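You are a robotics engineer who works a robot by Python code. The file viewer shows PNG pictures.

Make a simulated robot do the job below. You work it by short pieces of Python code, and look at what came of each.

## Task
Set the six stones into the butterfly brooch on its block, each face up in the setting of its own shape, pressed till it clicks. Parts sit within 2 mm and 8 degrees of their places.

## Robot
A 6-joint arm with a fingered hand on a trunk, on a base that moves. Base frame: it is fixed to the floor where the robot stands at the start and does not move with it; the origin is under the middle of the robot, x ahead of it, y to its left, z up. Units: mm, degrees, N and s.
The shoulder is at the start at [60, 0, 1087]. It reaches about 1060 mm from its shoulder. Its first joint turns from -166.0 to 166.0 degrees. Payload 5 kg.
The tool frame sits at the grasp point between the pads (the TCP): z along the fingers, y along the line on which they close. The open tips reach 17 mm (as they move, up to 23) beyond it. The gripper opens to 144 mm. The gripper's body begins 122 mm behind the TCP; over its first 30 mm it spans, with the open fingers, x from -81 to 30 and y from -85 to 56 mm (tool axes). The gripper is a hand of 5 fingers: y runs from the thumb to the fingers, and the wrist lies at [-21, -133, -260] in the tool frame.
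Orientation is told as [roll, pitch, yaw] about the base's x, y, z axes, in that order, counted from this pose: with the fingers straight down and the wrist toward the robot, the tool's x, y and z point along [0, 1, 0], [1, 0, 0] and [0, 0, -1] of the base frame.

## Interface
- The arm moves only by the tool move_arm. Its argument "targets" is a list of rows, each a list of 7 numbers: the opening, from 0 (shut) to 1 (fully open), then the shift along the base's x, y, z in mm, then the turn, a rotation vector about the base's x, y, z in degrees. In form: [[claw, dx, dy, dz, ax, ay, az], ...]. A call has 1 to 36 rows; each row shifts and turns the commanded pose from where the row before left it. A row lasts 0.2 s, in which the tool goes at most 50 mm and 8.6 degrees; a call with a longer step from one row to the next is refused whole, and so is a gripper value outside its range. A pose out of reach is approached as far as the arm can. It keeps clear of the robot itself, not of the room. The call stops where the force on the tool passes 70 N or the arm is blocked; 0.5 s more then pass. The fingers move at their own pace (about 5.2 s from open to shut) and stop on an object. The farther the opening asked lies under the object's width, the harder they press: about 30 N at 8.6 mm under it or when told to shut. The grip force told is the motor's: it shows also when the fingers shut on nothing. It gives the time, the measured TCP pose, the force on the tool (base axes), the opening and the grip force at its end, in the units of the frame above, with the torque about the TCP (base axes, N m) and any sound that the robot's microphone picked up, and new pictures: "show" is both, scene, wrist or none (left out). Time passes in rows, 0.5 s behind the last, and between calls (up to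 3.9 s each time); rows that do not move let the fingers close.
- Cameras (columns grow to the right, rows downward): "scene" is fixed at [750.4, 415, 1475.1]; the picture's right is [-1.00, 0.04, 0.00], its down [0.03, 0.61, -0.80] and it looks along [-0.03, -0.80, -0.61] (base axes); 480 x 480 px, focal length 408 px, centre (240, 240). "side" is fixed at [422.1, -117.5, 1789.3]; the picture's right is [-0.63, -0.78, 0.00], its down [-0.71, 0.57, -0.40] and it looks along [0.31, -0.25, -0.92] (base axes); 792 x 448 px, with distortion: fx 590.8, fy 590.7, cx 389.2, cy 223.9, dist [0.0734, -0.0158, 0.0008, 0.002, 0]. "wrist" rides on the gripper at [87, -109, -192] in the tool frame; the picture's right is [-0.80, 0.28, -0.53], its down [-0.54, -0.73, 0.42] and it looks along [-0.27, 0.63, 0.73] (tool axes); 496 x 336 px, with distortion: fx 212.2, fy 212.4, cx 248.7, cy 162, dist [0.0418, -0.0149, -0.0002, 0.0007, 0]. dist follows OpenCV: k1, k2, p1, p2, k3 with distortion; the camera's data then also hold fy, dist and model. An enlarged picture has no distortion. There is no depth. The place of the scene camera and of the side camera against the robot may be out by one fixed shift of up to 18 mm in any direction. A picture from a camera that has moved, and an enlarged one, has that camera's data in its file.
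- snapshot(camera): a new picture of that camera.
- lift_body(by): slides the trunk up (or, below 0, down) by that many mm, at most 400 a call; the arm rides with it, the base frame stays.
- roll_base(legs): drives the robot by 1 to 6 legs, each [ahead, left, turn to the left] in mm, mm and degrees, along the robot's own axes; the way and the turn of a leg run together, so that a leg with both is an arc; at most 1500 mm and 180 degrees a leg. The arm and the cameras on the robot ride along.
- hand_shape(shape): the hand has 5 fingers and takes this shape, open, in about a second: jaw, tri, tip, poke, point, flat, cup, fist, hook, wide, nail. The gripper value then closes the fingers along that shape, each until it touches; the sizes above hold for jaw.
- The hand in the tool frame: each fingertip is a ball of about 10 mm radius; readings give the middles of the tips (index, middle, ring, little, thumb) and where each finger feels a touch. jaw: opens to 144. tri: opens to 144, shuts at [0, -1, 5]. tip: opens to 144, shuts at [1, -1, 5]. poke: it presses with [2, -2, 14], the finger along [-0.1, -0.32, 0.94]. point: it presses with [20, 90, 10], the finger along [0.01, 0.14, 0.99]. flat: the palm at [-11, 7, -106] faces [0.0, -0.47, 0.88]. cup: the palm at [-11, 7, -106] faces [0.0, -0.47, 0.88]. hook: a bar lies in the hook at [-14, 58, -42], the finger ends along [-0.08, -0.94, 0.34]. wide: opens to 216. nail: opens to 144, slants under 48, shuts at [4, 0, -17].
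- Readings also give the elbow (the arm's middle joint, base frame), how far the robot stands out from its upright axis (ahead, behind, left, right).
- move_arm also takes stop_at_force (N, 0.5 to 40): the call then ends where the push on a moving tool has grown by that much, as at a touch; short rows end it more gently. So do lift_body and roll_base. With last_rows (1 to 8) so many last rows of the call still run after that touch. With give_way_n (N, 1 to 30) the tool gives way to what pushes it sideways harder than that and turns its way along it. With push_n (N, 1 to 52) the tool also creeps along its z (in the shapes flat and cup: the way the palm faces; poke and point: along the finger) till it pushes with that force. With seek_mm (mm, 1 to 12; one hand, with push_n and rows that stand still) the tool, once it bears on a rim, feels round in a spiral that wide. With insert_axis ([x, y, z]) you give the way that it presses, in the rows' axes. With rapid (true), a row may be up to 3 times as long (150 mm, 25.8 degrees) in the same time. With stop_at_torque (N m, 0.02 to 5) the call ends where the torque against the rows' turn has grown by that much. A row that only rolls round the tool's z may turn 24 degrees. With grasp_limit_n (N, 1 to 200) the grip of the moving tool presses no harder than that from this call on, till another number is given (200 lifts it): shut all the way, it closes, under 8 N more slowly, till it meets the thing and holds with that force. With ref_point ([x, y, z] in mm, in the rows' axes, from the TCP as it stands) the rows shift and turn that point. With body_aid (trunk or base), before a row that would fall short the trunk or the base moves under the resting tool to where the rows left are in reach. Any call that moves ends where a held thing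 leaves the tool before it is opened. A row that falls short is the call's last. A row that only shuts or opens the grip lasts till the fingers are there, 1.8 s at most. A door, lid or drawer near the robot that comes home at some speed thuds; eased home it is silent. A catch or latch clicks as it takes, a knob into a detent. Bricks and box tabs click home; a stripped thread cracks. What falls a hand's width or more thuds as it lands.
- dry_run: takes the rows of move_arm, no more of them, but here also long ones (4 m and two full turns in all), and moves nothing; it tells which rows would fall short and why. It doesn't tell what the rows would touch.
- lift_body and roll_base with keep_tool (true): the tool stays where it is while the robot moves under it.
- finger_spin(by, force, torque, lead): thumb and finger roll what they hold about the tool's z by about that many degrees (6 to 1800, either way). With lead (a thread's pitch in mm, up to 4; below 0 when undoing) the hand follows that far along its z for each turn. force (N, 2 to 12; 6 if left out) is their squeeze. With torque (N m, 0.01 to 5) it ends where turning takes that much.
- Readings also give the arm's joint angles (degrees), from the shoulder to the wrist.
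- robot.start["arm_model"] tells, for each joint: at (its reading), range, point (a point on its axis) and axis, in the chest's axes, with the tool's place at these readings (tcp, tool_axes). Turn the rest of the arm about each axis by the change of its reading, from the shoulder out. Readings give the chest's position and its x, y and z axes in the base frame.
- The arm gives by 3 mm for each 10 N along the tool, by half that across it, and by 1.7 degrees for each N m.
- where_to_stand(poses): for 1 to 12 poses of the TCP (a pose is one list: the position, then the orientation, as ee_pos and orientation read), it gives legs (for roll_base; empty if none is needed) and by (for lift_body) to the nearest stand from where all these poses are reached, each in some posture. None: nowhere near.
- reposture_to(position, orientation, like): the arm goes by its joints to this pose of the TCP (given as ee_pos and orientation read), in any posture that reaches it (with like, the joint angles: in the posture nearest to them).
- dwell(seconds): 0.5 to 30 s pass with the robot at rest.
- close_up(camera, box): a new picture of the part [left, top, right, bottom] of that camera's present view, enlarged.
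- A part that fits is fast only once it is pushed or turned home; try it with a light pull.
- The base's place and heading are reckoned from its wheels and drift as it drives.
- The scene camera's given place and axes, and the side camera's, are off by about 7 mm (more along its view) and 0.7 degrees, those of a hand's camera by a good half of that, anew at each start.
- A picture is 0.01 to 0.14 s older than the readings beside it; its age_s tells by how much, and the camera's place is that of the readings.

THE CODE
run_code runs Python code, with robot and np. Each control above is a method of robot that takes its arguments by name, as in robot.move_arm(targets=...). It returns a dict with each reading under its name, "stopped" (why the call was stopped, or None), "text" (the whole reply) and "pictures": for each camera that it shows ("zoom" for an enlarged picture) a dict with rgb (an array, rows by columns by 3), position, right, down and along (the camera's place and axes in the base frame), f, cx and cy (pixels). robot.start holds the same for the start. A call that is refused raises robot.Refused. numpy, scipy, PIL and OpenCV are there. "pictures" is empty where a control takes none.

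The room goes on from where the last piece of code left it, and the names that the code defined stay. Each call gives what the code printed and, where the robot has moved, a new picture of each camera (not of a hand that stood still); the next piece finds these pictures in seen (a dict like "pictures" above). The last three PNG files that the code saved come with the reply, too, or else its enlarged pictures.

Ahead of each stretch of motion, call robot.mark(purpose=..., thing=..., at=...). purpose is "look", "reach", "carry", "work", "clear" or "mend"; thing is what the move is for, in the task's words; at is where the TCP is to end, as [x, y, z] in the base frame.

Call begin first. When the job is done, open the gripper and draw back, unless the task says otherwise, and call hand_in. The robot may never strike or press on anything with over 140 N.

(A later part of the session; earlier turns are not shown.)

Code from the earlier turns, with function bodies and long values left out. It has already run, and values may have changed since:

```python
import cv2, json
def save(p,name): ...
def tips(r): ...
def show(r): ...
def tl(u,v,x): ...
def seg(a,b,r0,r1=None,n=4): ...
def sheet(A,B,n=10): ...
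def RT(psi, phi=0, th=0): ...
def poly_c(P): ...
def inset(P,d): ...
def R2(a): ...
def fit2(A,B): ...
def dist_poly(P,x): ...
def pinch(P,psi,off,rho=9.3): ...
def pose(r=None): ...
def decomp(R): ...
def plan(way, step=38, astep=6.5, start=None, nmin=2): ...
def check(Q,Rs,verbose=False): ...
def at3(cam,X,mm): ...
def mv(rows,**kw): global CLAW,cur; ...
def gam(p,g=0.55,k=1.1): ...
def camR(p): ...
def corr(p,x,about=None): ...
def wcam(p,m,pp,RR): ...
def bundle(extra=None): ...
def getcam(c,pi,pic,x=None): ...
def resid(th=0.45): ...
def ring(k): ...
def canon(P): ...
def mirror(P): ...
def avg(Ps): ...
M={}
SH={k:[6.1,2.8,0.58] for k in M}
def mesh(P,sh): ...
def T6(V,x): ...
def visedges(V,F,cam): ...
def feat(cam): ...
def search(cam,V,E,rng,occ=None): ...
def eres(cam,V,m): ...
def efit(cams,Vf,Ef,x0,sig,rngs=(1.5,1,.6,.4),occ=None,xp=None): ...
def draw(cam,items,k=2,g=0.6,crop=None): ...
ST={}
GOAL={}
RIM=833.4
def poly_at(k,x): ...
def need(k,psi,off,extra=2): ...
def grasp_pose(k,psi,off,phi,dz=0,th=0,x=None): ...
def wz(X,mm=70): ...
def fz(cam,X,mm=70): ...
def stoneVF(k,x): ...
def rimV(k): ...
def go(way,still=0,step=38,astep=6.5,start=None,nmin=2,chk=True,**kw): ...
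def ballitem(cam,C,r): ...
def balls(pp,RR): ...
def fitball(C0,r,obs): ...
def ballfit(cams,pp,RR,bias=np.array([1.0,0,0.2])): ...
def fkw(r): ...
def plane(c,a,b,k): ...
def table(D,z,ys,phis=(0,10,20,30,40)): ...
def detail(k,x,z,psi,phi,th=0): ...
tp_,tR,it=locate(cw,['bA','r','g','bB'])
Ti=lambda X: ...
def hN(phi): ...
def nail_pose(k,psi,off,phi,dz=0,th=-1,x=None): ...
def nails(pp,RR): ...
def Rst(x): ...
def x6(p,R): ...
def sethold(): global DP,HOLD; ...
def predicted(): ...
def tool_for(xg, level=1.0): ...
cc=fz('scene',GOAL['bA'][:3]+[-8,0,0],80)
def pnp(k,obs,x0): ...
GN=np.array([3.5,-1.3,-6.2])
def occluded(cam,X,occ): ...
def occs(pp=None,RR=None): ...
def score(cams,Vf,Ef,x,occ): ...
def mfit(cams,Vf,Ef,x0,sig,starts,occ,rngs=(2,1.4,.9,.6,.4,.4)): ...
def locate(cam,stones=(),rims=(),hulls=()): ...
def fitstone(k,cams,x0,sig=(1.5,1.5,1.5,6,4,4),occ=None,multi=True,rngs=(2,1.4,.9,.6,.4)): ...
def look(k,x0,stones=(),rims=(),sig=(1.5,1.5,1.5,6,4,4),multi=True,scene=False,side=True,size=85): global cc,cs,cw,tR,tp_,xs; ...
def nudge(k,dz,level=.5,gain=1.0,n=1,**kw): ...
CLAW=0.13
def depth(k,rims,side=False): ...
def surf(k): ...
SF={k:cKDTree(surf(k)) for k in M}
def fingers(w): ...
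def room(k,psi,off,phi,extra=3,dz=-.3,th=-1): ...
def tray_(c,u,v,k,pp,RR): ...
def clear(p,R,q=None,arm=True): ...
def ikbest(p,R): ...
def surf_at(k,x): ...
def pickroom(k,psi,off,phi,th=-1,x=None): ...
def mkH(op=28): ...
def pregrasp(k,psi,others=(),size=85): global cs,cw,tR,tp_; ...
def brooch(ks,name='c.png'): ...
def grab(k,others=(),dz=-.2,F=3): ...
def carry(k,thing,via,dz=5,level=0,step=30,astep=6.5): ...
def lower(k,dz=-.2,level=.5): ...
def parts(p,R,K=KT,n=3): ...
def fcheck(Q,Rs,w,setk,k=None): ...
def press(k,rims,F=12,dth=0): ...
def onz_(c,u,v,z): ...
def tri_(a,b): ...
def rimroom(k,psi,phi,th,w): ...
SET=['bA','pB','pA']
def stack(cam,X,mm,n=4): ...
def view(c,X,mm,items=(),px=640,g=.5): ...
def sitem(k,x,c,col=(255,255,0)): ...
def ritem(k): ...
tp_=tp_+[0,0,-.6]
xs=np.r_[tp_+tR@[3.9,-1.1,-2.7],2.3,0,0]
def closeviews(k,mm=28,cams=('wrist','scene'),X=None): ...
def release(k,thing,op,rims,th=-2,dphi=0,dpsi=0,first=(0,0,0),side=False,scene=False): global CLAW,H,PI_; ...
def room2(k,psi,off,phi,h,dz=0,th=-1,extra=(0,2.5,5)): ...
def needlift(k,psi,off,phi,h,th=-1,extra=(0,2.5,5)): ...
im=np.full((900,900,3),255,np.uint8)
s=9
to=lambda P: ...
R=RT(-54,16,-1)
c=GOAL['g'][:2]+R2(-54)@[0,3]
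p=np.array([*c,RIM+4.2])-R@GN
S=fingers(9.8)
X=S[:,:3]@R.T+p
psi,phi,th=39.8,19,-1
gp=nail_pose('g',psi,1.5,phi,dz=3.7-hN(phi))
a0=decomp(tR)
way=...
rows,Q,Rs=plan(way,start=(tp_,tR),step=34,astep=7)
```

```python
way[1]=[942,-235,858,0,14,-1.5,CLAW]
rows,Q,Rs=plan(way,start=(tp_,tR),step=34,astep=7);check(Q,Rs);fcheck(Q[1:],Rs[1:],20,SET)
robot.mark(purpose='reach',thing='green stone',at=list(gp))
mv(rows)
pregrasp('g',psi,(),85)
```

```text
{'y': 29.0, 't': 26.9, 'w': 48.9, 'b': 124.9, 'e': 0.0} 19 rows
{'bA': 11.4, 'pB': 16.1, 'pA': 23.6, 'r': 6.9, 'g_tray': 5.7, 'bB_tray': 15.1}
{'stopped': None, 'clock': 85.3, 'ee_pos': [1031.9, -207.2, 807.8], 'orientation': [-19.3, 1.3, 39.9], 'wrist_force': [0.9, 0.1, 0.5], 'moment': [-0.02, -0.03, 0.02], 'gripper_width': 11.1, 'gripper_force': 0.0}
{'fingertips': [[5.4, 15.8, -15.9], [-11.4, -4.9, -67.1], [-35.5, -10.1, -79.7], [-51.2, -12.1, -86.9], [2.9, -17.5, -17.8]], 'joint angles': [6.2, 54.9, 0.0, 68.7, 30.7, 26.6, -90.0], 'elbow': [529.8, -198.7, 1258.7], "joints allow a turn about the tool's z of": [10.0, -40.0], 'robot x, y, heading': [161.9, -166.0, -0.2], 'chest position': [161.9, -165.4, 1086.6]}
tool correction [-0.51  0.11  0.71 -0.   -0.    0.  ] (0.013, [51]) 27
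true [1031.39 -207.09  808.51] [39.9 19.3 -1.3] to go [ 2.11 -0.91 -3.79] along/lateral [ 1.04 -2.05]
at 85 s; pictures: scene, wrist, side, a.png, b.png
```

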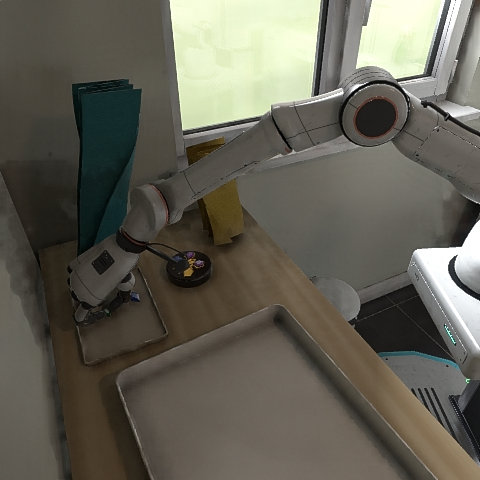

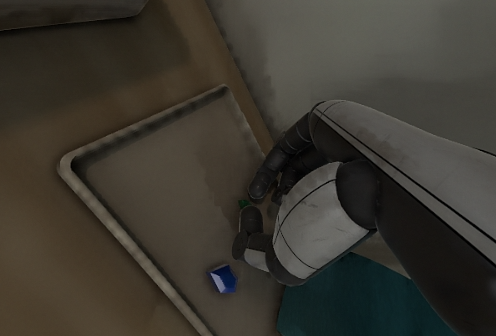

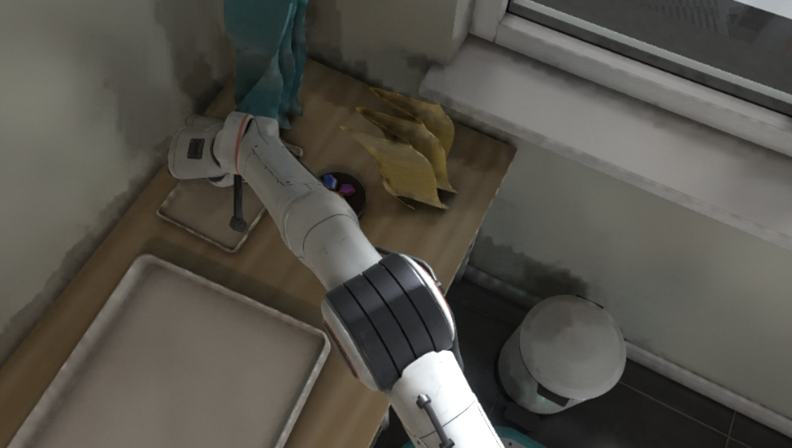

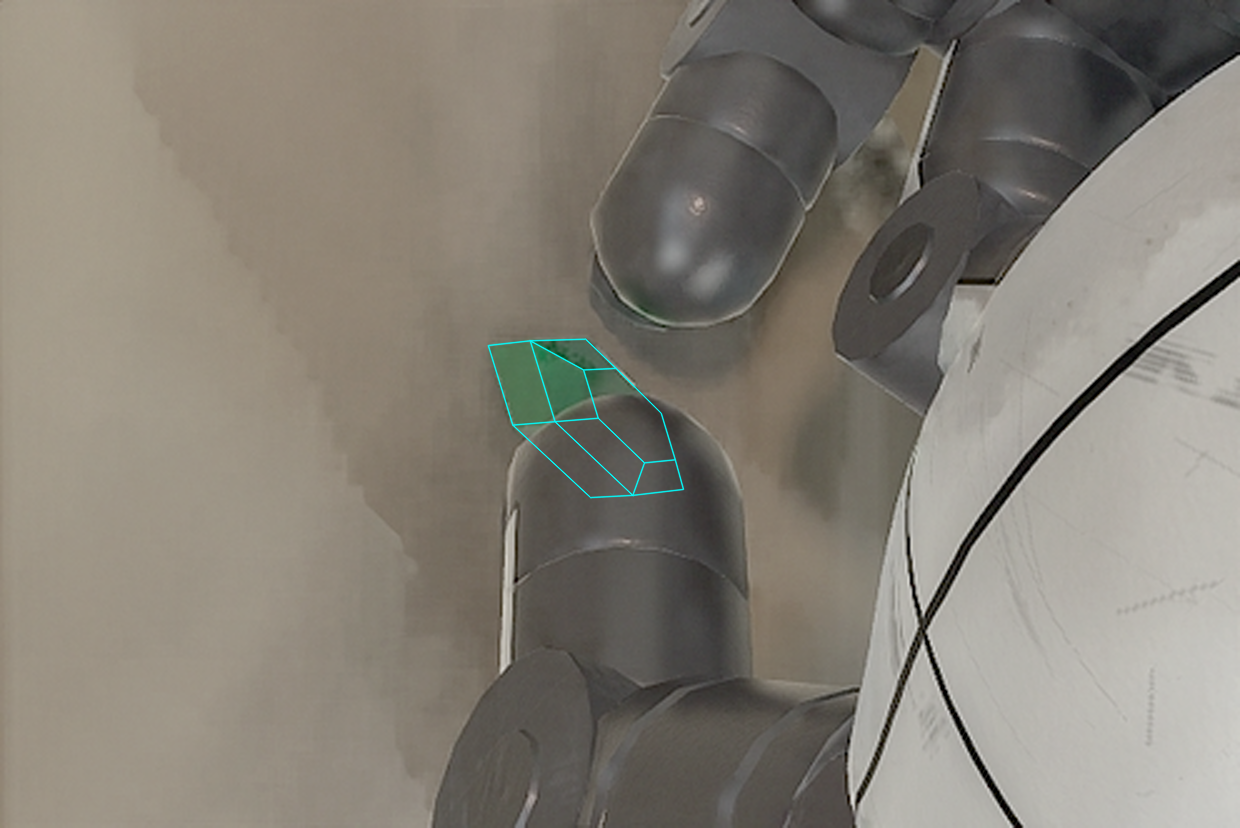

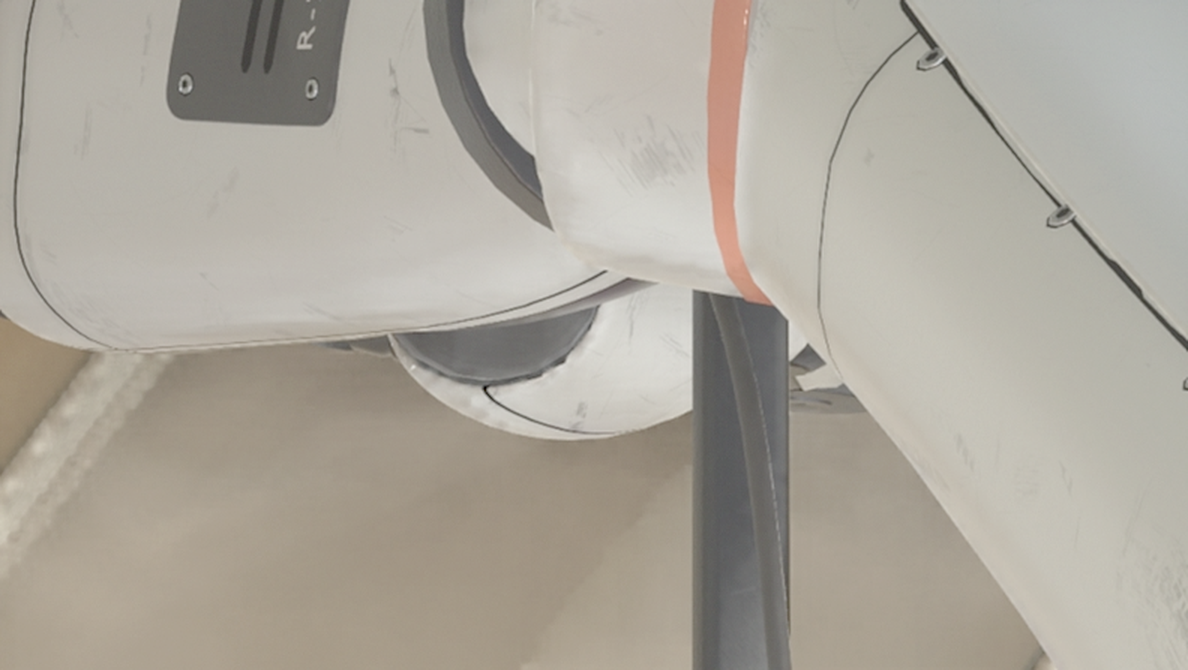

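```python
def grab(k,others=(),dz=-.2,F=3,**kw):
    d=gp-tp_+[0,0,dz]
    mv([[CLAW,*(d*[.8,.8,.6]),0,0,0],[CLAW,*(d*[.2,.2,.4]),0,0,0],[0,0,0,0,0,0,0],[0,0,0,0,0,0,0]],grasp_limit_n=F)
    look(k,ST[k],stones=others,sig=(1.2,1.2,.3,4,2,2),size=85 if not others else 170,**kw)
grab('g',(),dz=-.1,F=3,side=False,scene=True)
```

```text
{'stopped': None, 'clock': 87.3, 'ee_pos': [1035.0, -209.8, 803.3], 'orientation': [-19.3, 1.2, 39.9], 'wrist_force': [0.5, 0.0, -0.5], 'moment': [0.0, -0.01, -0.02], 'gripper_width': 3.6, 'gripper_force': 2.6}
{'mean force': [-0.28, -0.01, -0.3], 'fingertips': [[5.1, 12.8, -15.5], [-11.1, -4.5, -75.6], [-35.5, -9.2, -84.3], [-52.4, -11.0, -94.2], [3.8, -14.7, -17.8]], 'touch': [[-0.6, 4.7, -6.8], None, None, None, [-1.2, -4.9, -7.8]], 'joint angles': [6.3, 55.5, 0.0, 68.1, 31.1, 26.5, -90.3], 'elbow': [529.5, -200.2, 1257.8], "joints allow a turn about the tool's z of": [20.0, -40.0], 'robot x, y, heading': [161.9, -166.0, -0.2], 'chest position': [161.9, -165.4, 1086.6]}
g pose [1030.83 -206.34  805.58  139.22    0.68    1.34] (0.043, [54, 77]) 46
tool [1034.5 -210.2  804.1] [39.9 19.3 -1.2] stone in tool [ 4.53 -0.37 -3.15]
at 87 s; pictures: scene, wrist, side, a.png, b.png
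```

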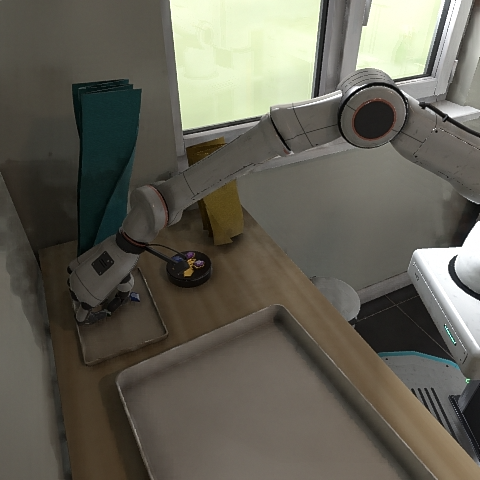

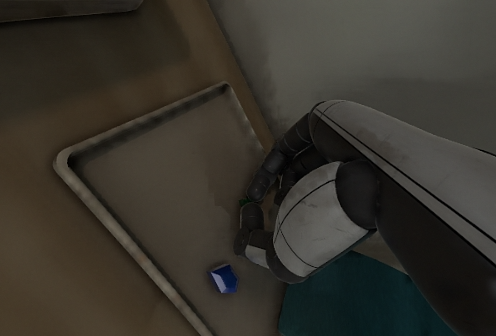

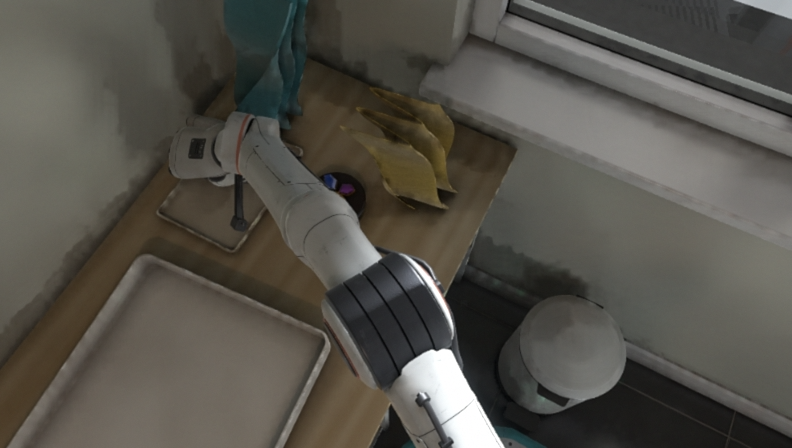

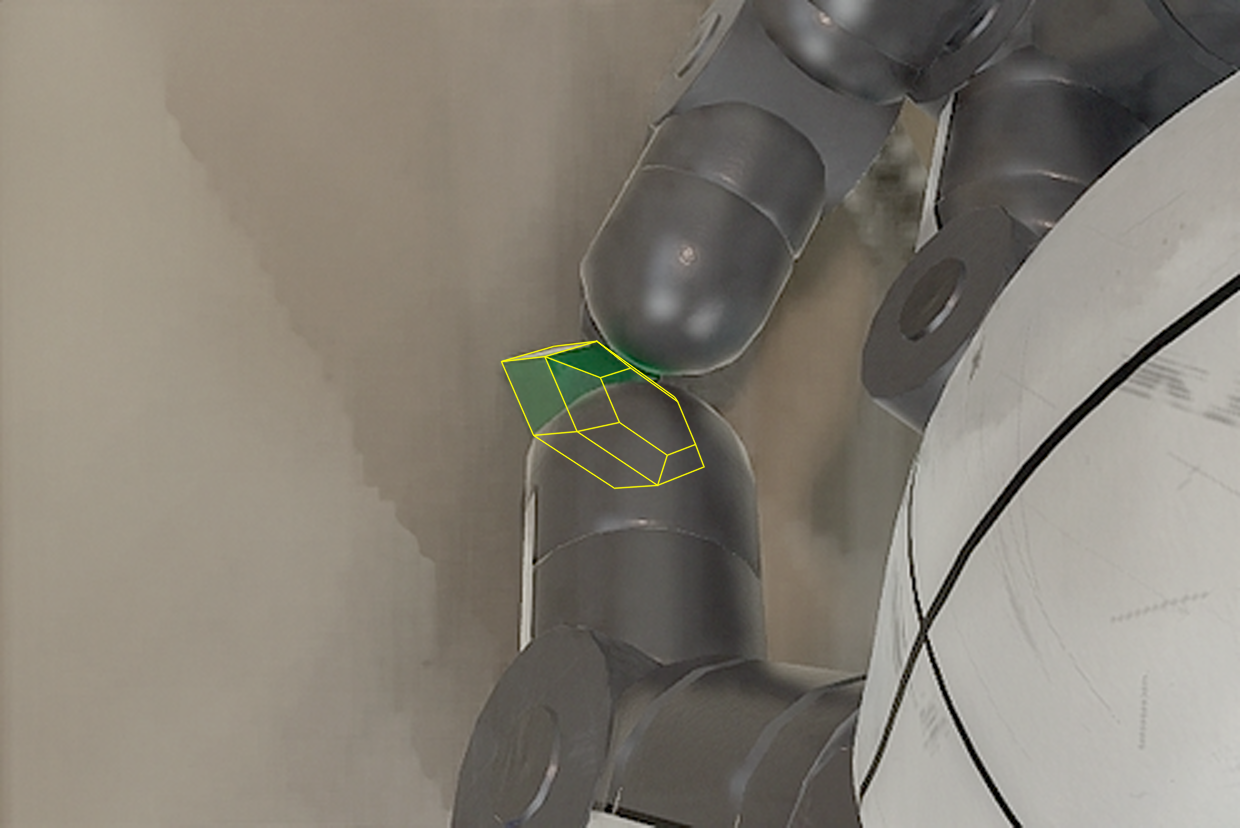

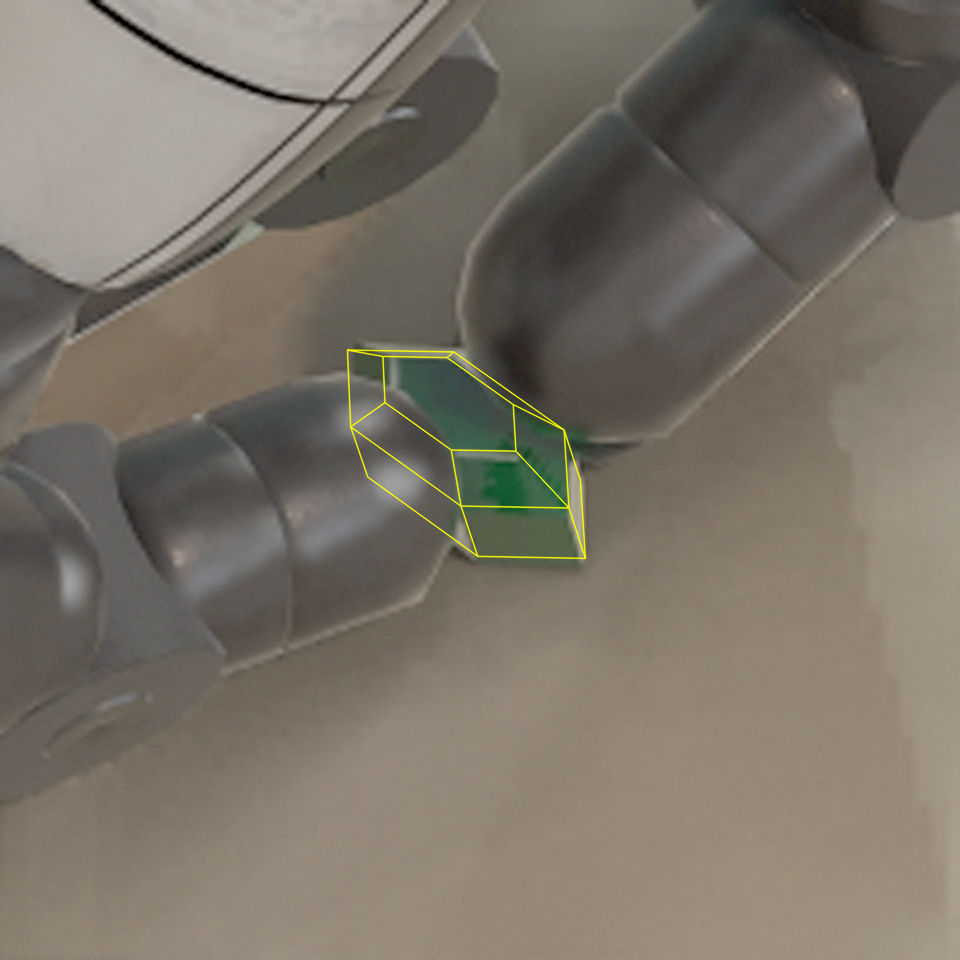

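```python
H=mkH(4);sethold()
p1,R1_=tool_for(GOAL['g'][:6]+[0,0,7,0,0,0],0);a1=decomp(R1_);print(p1,a1)
def lifts(p,R,ws):
    res={}
    for j in SET:
        res[j]=[]
        for w in ws:
            S=fingers(w);X=S[:,:3]@R.T+p
            for dz in np.arange(6,-2.1,-.2):
                if (SF[j].query(X+[0,0,dz])[0]-S[:,3]).min()<0: break
            res[j].append(round(float(dz+.2),1))
    return res
print(lifts(p1-[0,0,7],R1_,(12,15,18)),clear(p1,R1_,ikbest(p1,R1_)))
robot.mark(purpose='carry',thing='green stone',at=list(p1-[0,0,7]))
mv([[0,0,0,3,0,0,0],[0,-.5,0,4,0,0,0]])
look('g',predicted(),size=85,sig=(1,1,1,4,8,8),side=False,scene=True)
```

```text
[ 848.17 -340.77  839.13] [-63.37  21.57  -1.82]
{'bA': [-0.4, -0.6, -0.8], 'pB': [-0.0, -0.4, -0.6], 'pA': [2.8, 2.8, 3.0], 'r': [-1.8, -1.8, -1.8]} ({'y': np.float64(20.269567782920014), 't': np.float64(53.67523270908052), 'w': np.float64(161.12448566666296), 'b': np.float64(172.85752129686537), 'e': np.float64(5.150397176947157e-13)}, array([  2.7 ,  46.58,   0.  ,  79.23, -67.45,  73.14,  58.67]))
{'stopped': None, 'clock': 88.2, 'ee_pos': [1033.9, -209.5, 809.4], 'orientation': [-19.3, 1.2, 39.9], 'wrist_force': [0.4, -0.9, -0.4], 'moment': [-0.01, -0.02, -0.04], 'gripper_width': 3.6, 'gripper_force': 2.6}
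{'fingertips': [[5.1, 12.8, -15.5], [-11.1, -4.5, -75.6], [-34.9, -9.3, -86.1], [-52.4, -11.0, -94.2], [3.8, -14.7, -17.8]], 'touch': [[-1.0, 5.4, -6.5], None, None, None, [-0.7, -5.2, -8.1]], 'joint angles': [6.3, 54.8, 0.0, 68.3, 30.3, 27.0, -89.6], 'elbow': [529.0, -200.1, 1258.1], "joints allow a turn about the tool's z of": [10.0, -40.0], 'robot x, y, heading': [161.9, -166.0, -0.2], 'chest position': [161.9, -165.4, 1086.6]}
g pose [1031.03 -206.61  811.03  138.44    0.73   -1.25] (0.052, [56, 85]) 49
tool [1033.4 -209.9  810.2] [39.9 19.3 -1.2] stone in tool [ 3.54  0.28 -2.12]
at 88 s; pictures: scene, wrist, side, a.png, b.png
```

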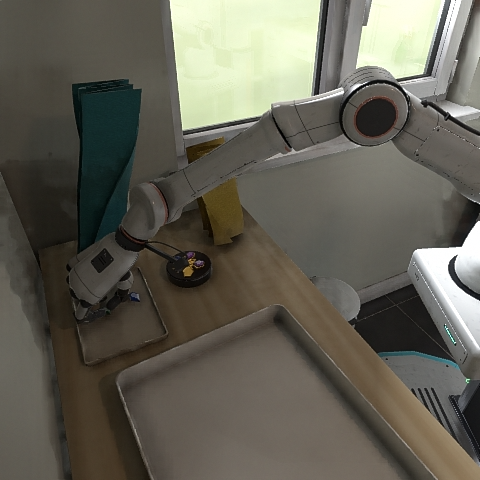

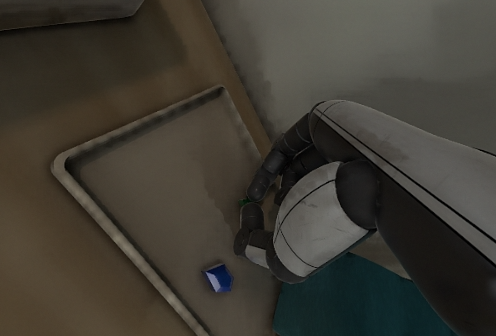

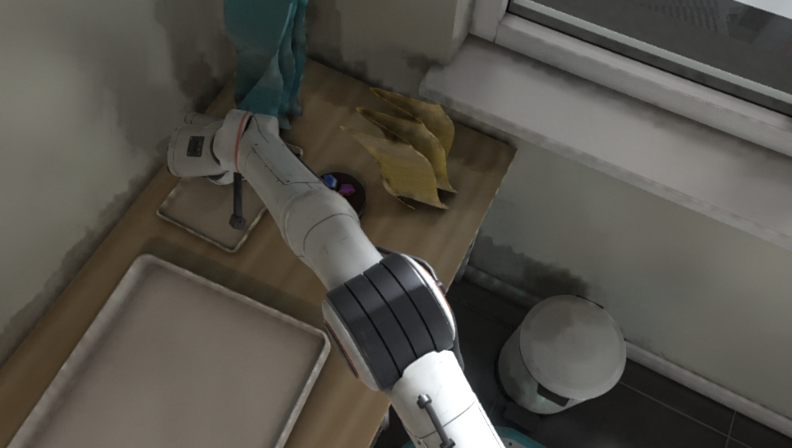

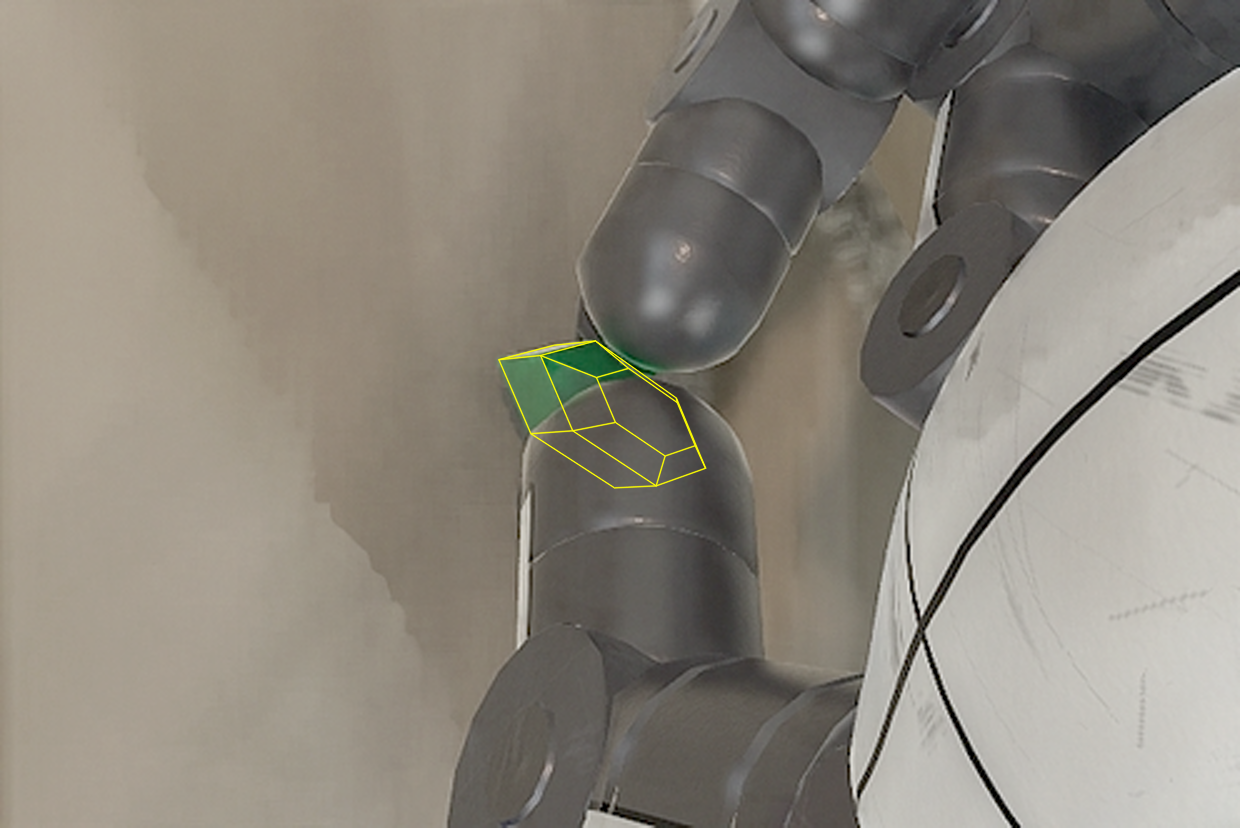

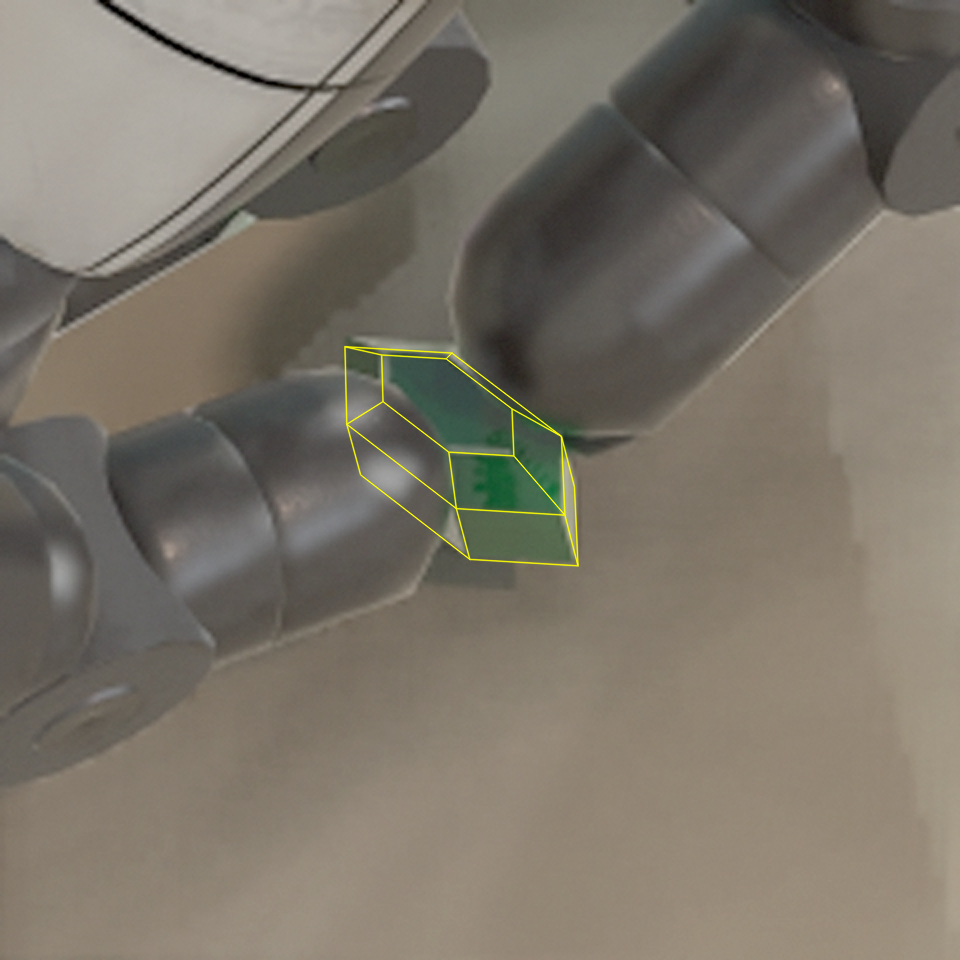

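```python
best=[]
for t5 in(-10,-5,0,5,10):
  for t4 in(-5,0,5):
    x0=xs.copy();x0[5]=t5;x0[4]=t4
    V,F=mesh(M['g'],SH['g'])
    x,info,s_=mfit([cc],lambda x,i:T6(V,x),lambda V,c:visedges(V,F,c),x0,(1,1,1,4,8,8),[np.zeros(6)],occs(tp_,tR),(1.4,.9,.6,.4))
    best.append((s_,x,info))
best.sort(key=lambda b:-b[0])
for b in best[:5]: print(b)
xs_=xs.copy();xs=best[0][1]
closeviews('g',36)
```

```text
(np.float64(32.203828657295354), array([1030.87, -206.63,  811.01,  137.37,    1.53,    0.41]), (0.028, [82]))
(np.float64(31.489238617251793), array([1030.88, -206.63,  811.01,  137.43,    1.46,    0.33]), (0.031, [82]))
(np.float64(31.449137295441286), array([1030.91, -206.62,  811.03,  137.59,    1.34,    0.26]), (0.031, [83]))
(np.float64(31.395803309095285), array([1030.9 , -206.63,  811.02,  137.51,    1.43,    0.23]), (0.038, [82]))
(np.float64(31.34794310502518), array([1030.88, -206.63,  811.01,  137.43,    1.51,    0.27]), (0.03, [82]))
at 88 s; pictures: a.png, b.png
```

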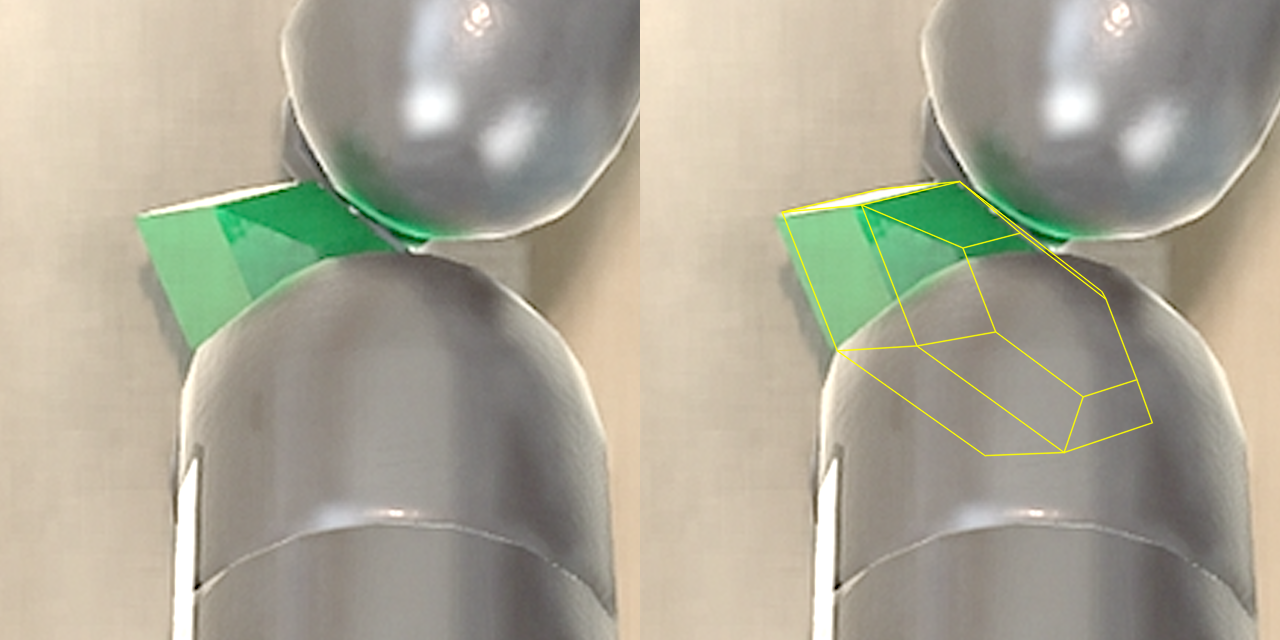

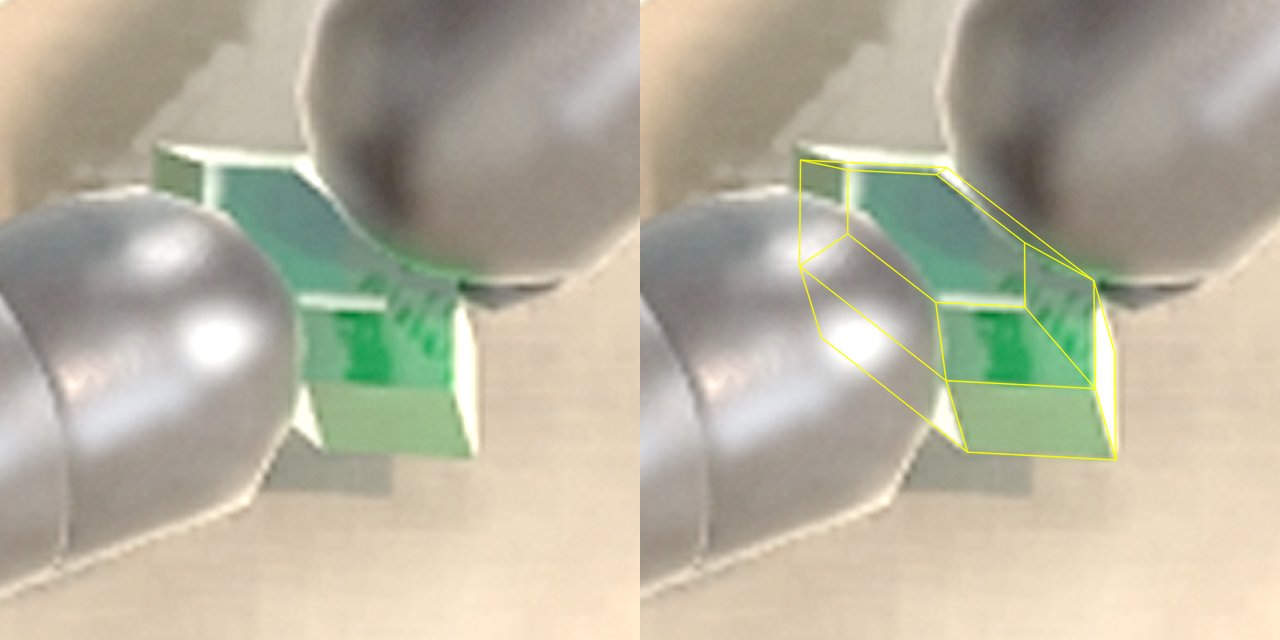

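```python
xs=np.r_[tp_+tR@[4.0,0,-2.7],138.6,0.5,0];sethold()
p1,R1_=tool_for(GOAL['g'][:6]+[0,0,8,0,0,0],0);a1=decomp(R1_);a0=decomp(tR);print(p1,a1)
way=[[*(tp_+[-9,-1,15]),a0[0]-3,18.5,-1.2,0],[945,-235,856,0,14,-1.3,0],[868,-312,856,-42,17,-1.3,0],[*(p1+[2,3,8]),a1[0]+2,*a1[1:],0],[*p1,*a1,0]]
rows,Q,Rs=plan(way,start=(tp_,tR),step=30,astep=7);check(Q,Rs,True);fcheck(Q,Rs,12,SET,'g')
print(robot.dry_run(targets=rows)['text'])
```

```text
[ 848.65 -340.17  840.19] [-62.71  19.45  -1.97]
[1033. -210.  810.] {'y': 65, 't': 33, 'w': 52, 'b': 125, 'e': 0} [  7.  55.   0.  68.  31.  27. -91.]
[1030. -210.  817.] {'y': 67, 't': 33, 'w': 55, 'b': 130, 'e': 0} [  6.  54.   0.  69.  30.  27. -88.]
[1026. -211.  824.] {'y': 68, 't': 32, 'w': 58, 'b': 135, 'e': 0} [  6.  52.   0.  71.  28.  26. -85.]
[1020. -212.  829.] {'y': 70, 't': 31, 'w': 62, 'b': 139, 'e': 0} [  6.  51.   0.  73.  27.  25. -81.]
[1011. -213.  835.] {'y': 73, 't': 29, 'w': 69, 'b': 143, 'e': 0} [  6.  49.   0.  75.  23.  23. -74.]
[1001. -216.  840.] {'y': 79, 't': 26, 'w': 77, 'b': 147, 'e': 0} [  5.  47.   0.  78.  18.  21. -63.]
[ 989. -219.  846.] {'y': 83, 't': 26, 'w': 87, 'b': 152, 'e': 0} [  5.  45.   0.  81.   8.  19. -48.]
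[ 975. -223.  851.] {'y': 89, 't': 28, 'w': 100, 'b': 152, 'e': 0} [  4.  42.   0.  84.  -5.  18. -29.]
[ 961. -228.  854.] {'y': 97, 't': 30, 'w': 114, 'b': 149, 'e': 0} [  4.  40.   0.  87. -21.  18.  -7.]
[ 948. -234.  856.] {'y': 103, 't': 32, 'w': 129, 'b': 145, 'e': 0} [  3.  39.   0.  89. -36.  20.  13.]
[ 934. -241.  856.] {'y': 106, 't': 34, 'w': 145, 'b': 142, 'e': 0} [  2.  38.   0.  91. -47.  23.  28.]
[ 921. -253.  856.] {'y': 99, 't': 36, 'w': 164, 'b': 143, 'e': 0} [  2.  37.   0.  93. -55.  27.  39.]
[ 907. -266.  856.] {'y': 89, 't': 41, 'w': 181, 'b': 145, 'e': 0} [  2.  36.   0.  94. -61.  32.  47.]
[ 894. -280.  856.] {'y': 78, 't': 36, 'w': 198, 'b': 149, 'e': 0} [  2.  36.   0.  94. -64.  37.  52.]
[ 882. -294.  856.] {'y': 65, 't': 37, 'w': 209, 'b': 154, 'e': 0} [  2.  36.   0.  94. -65.  43.  55.]
[ 873. -306.  856.] {'y': 53, 't': 40, 'w': 203, 'b': 158, 'e': 0} [  2.  37.   0.  93. -66.  48.  57.]
[ 866. -314.  856.] {'y': 43, 't': 40, 'w': 195, 'b': 163, 'e': 0} [  2.  38.   0.  91. -67.  52.  59.]
[ 861. -321.  855.] {'y': 35, 't': 40, 'w': 187, 'b': 167, 'e': 0} [  2.  39.   0.  89. -67.  57.  59.]
[ 857. -327.  854.] {'y': 29, 't': 42, 'w': 179, 'b': 170, 'e': 0} [  2.  41.   0.  86. -67.  62.  59.]
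[ 854. -332.  852.] {'y': 24, 't': 45, 'w': 173, 'b': 173, 'e': 0} [  2.  42.   0.  84. -66.  66.  59.]
[ 852. -336.  849.] {'y': 21, 't': 49, 'w': 170, 'b': 176, 'e': 0} [  3.  43.   0.  83. -66.  68.  59.]
[ 850. -338.  846.] {'y': 18, 't': 53, 'w': 168, 'b': 177, 'e': 0} [  3.  44.   0.  82. -66.  69.  60.]
[ 849. -340.  840.] {'y': 17, 't': 56, 'w': 168, 'b': 176, 'e': 0} [  3.  45.   0.  82. -66.  70.  61.]
{'y': 17.4, 't': 25.8, 'w': 52.5, 'b': 125.4, 'e': 0.0} 22 rows
{'bA': 6.9, 'pB': 7.1, 'pA': 5.2, 'r': 6.7, 'bB_tray': 16.4}
every row is in reach
fingertips at the last pose, as now bent (base frame): [[864.0, -345.0, 853.0], [861.0, -331.0, 915.0], [843.0, -336.0, 933.0], [830.0, -341.0, 946.0], [851.0, -323.0, 857.0]]
at 88 s; pictures: scene, wrist, side
```

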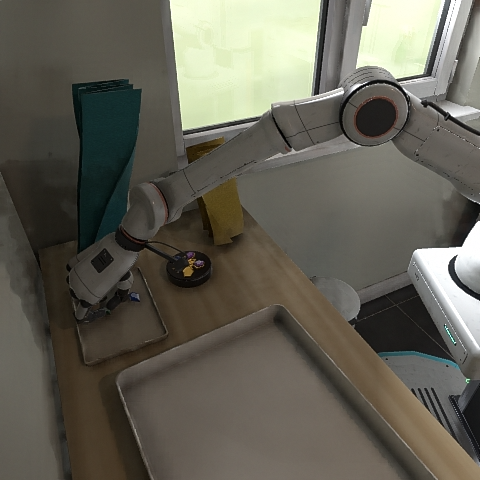

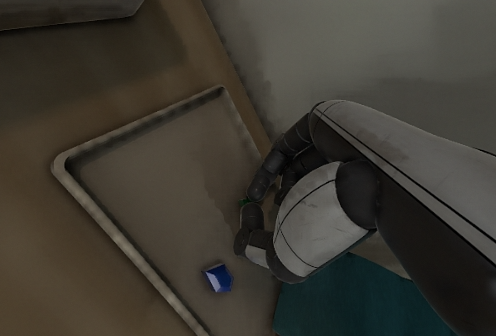

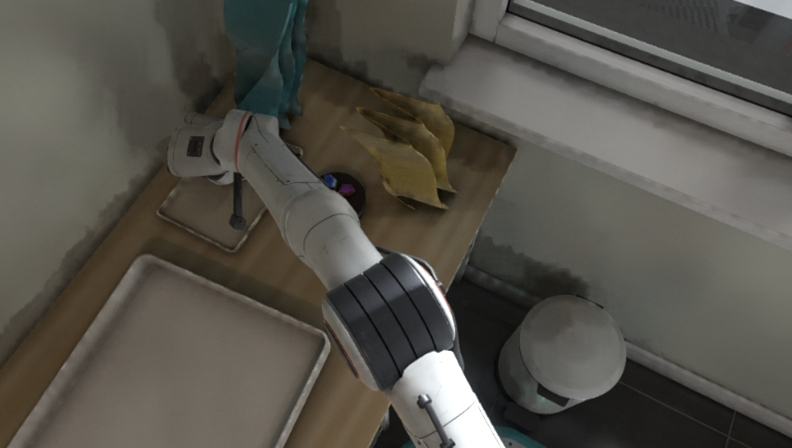

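```python
robot.mark(purpose='carry',thing='green stone',at=list(p1-[0,0,8]))
mv(rows)
look('g',predicted(),rims=['bB','g'],size=90,sig=(1.2,1.2,1.2,4,6,6),side=True,scene=True);print(xs-GOAL['g'][:6])
```

```text
{'stopped': None, 'clock': 93.1, 'ee_pos': [849.9, -339.2, 838.7], 'orientation': [-19.4, 2.3, -62.4], 'wrist_force': [0.4, -0.3, -0.7], 'moment': [0.01, 0.02, 0.01], 'gripper_width': 3.5, 'gripper_force': 3.0}
{'fingertips': [[5.1, 12.8, -15.5], [-12.6, -5.0, -75.6], [-34.7, -9.0, -86.6], [-51.1, -9.4, -94.6], [3.8, -14.7, -17.8]], 'touch': [[-0.7, 5.4, -7.4], None, None, None, [-1.7, -5.0, -6.8]], 'joint angles': [3.1, 45.0, 0.0, 81.2, -66.0, 69.7, 60.1], 'elbow': [497.2, -182.1, 1309.1], "joints allow a turn about the tool's z of": [60.0, -140.0], 'robot x, y, heading': [161.9, -166.0, -0.2], 'chest position': [161.5, -165.4, 1086.6]}
tool correction [-0.21  0.41  1.93 -0.05  0.03  0.01] (0.055, [130]) 105
g pose [ 853.55 -336.57  841.77   32.81   -1.91    2.54] (0.037, [59, 88, 8]) 78
tool [ 849.69 -338.79  840.63] [-62.39  19.45  -2.27] stone in tool [ 3.82 -0.23 -2.56]
[ 0.73  1.5   8.37 -3.19 -1.91  2.54]
at 93 s; pictures: scene, wrist, side, a.png, b.png, c.png
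```

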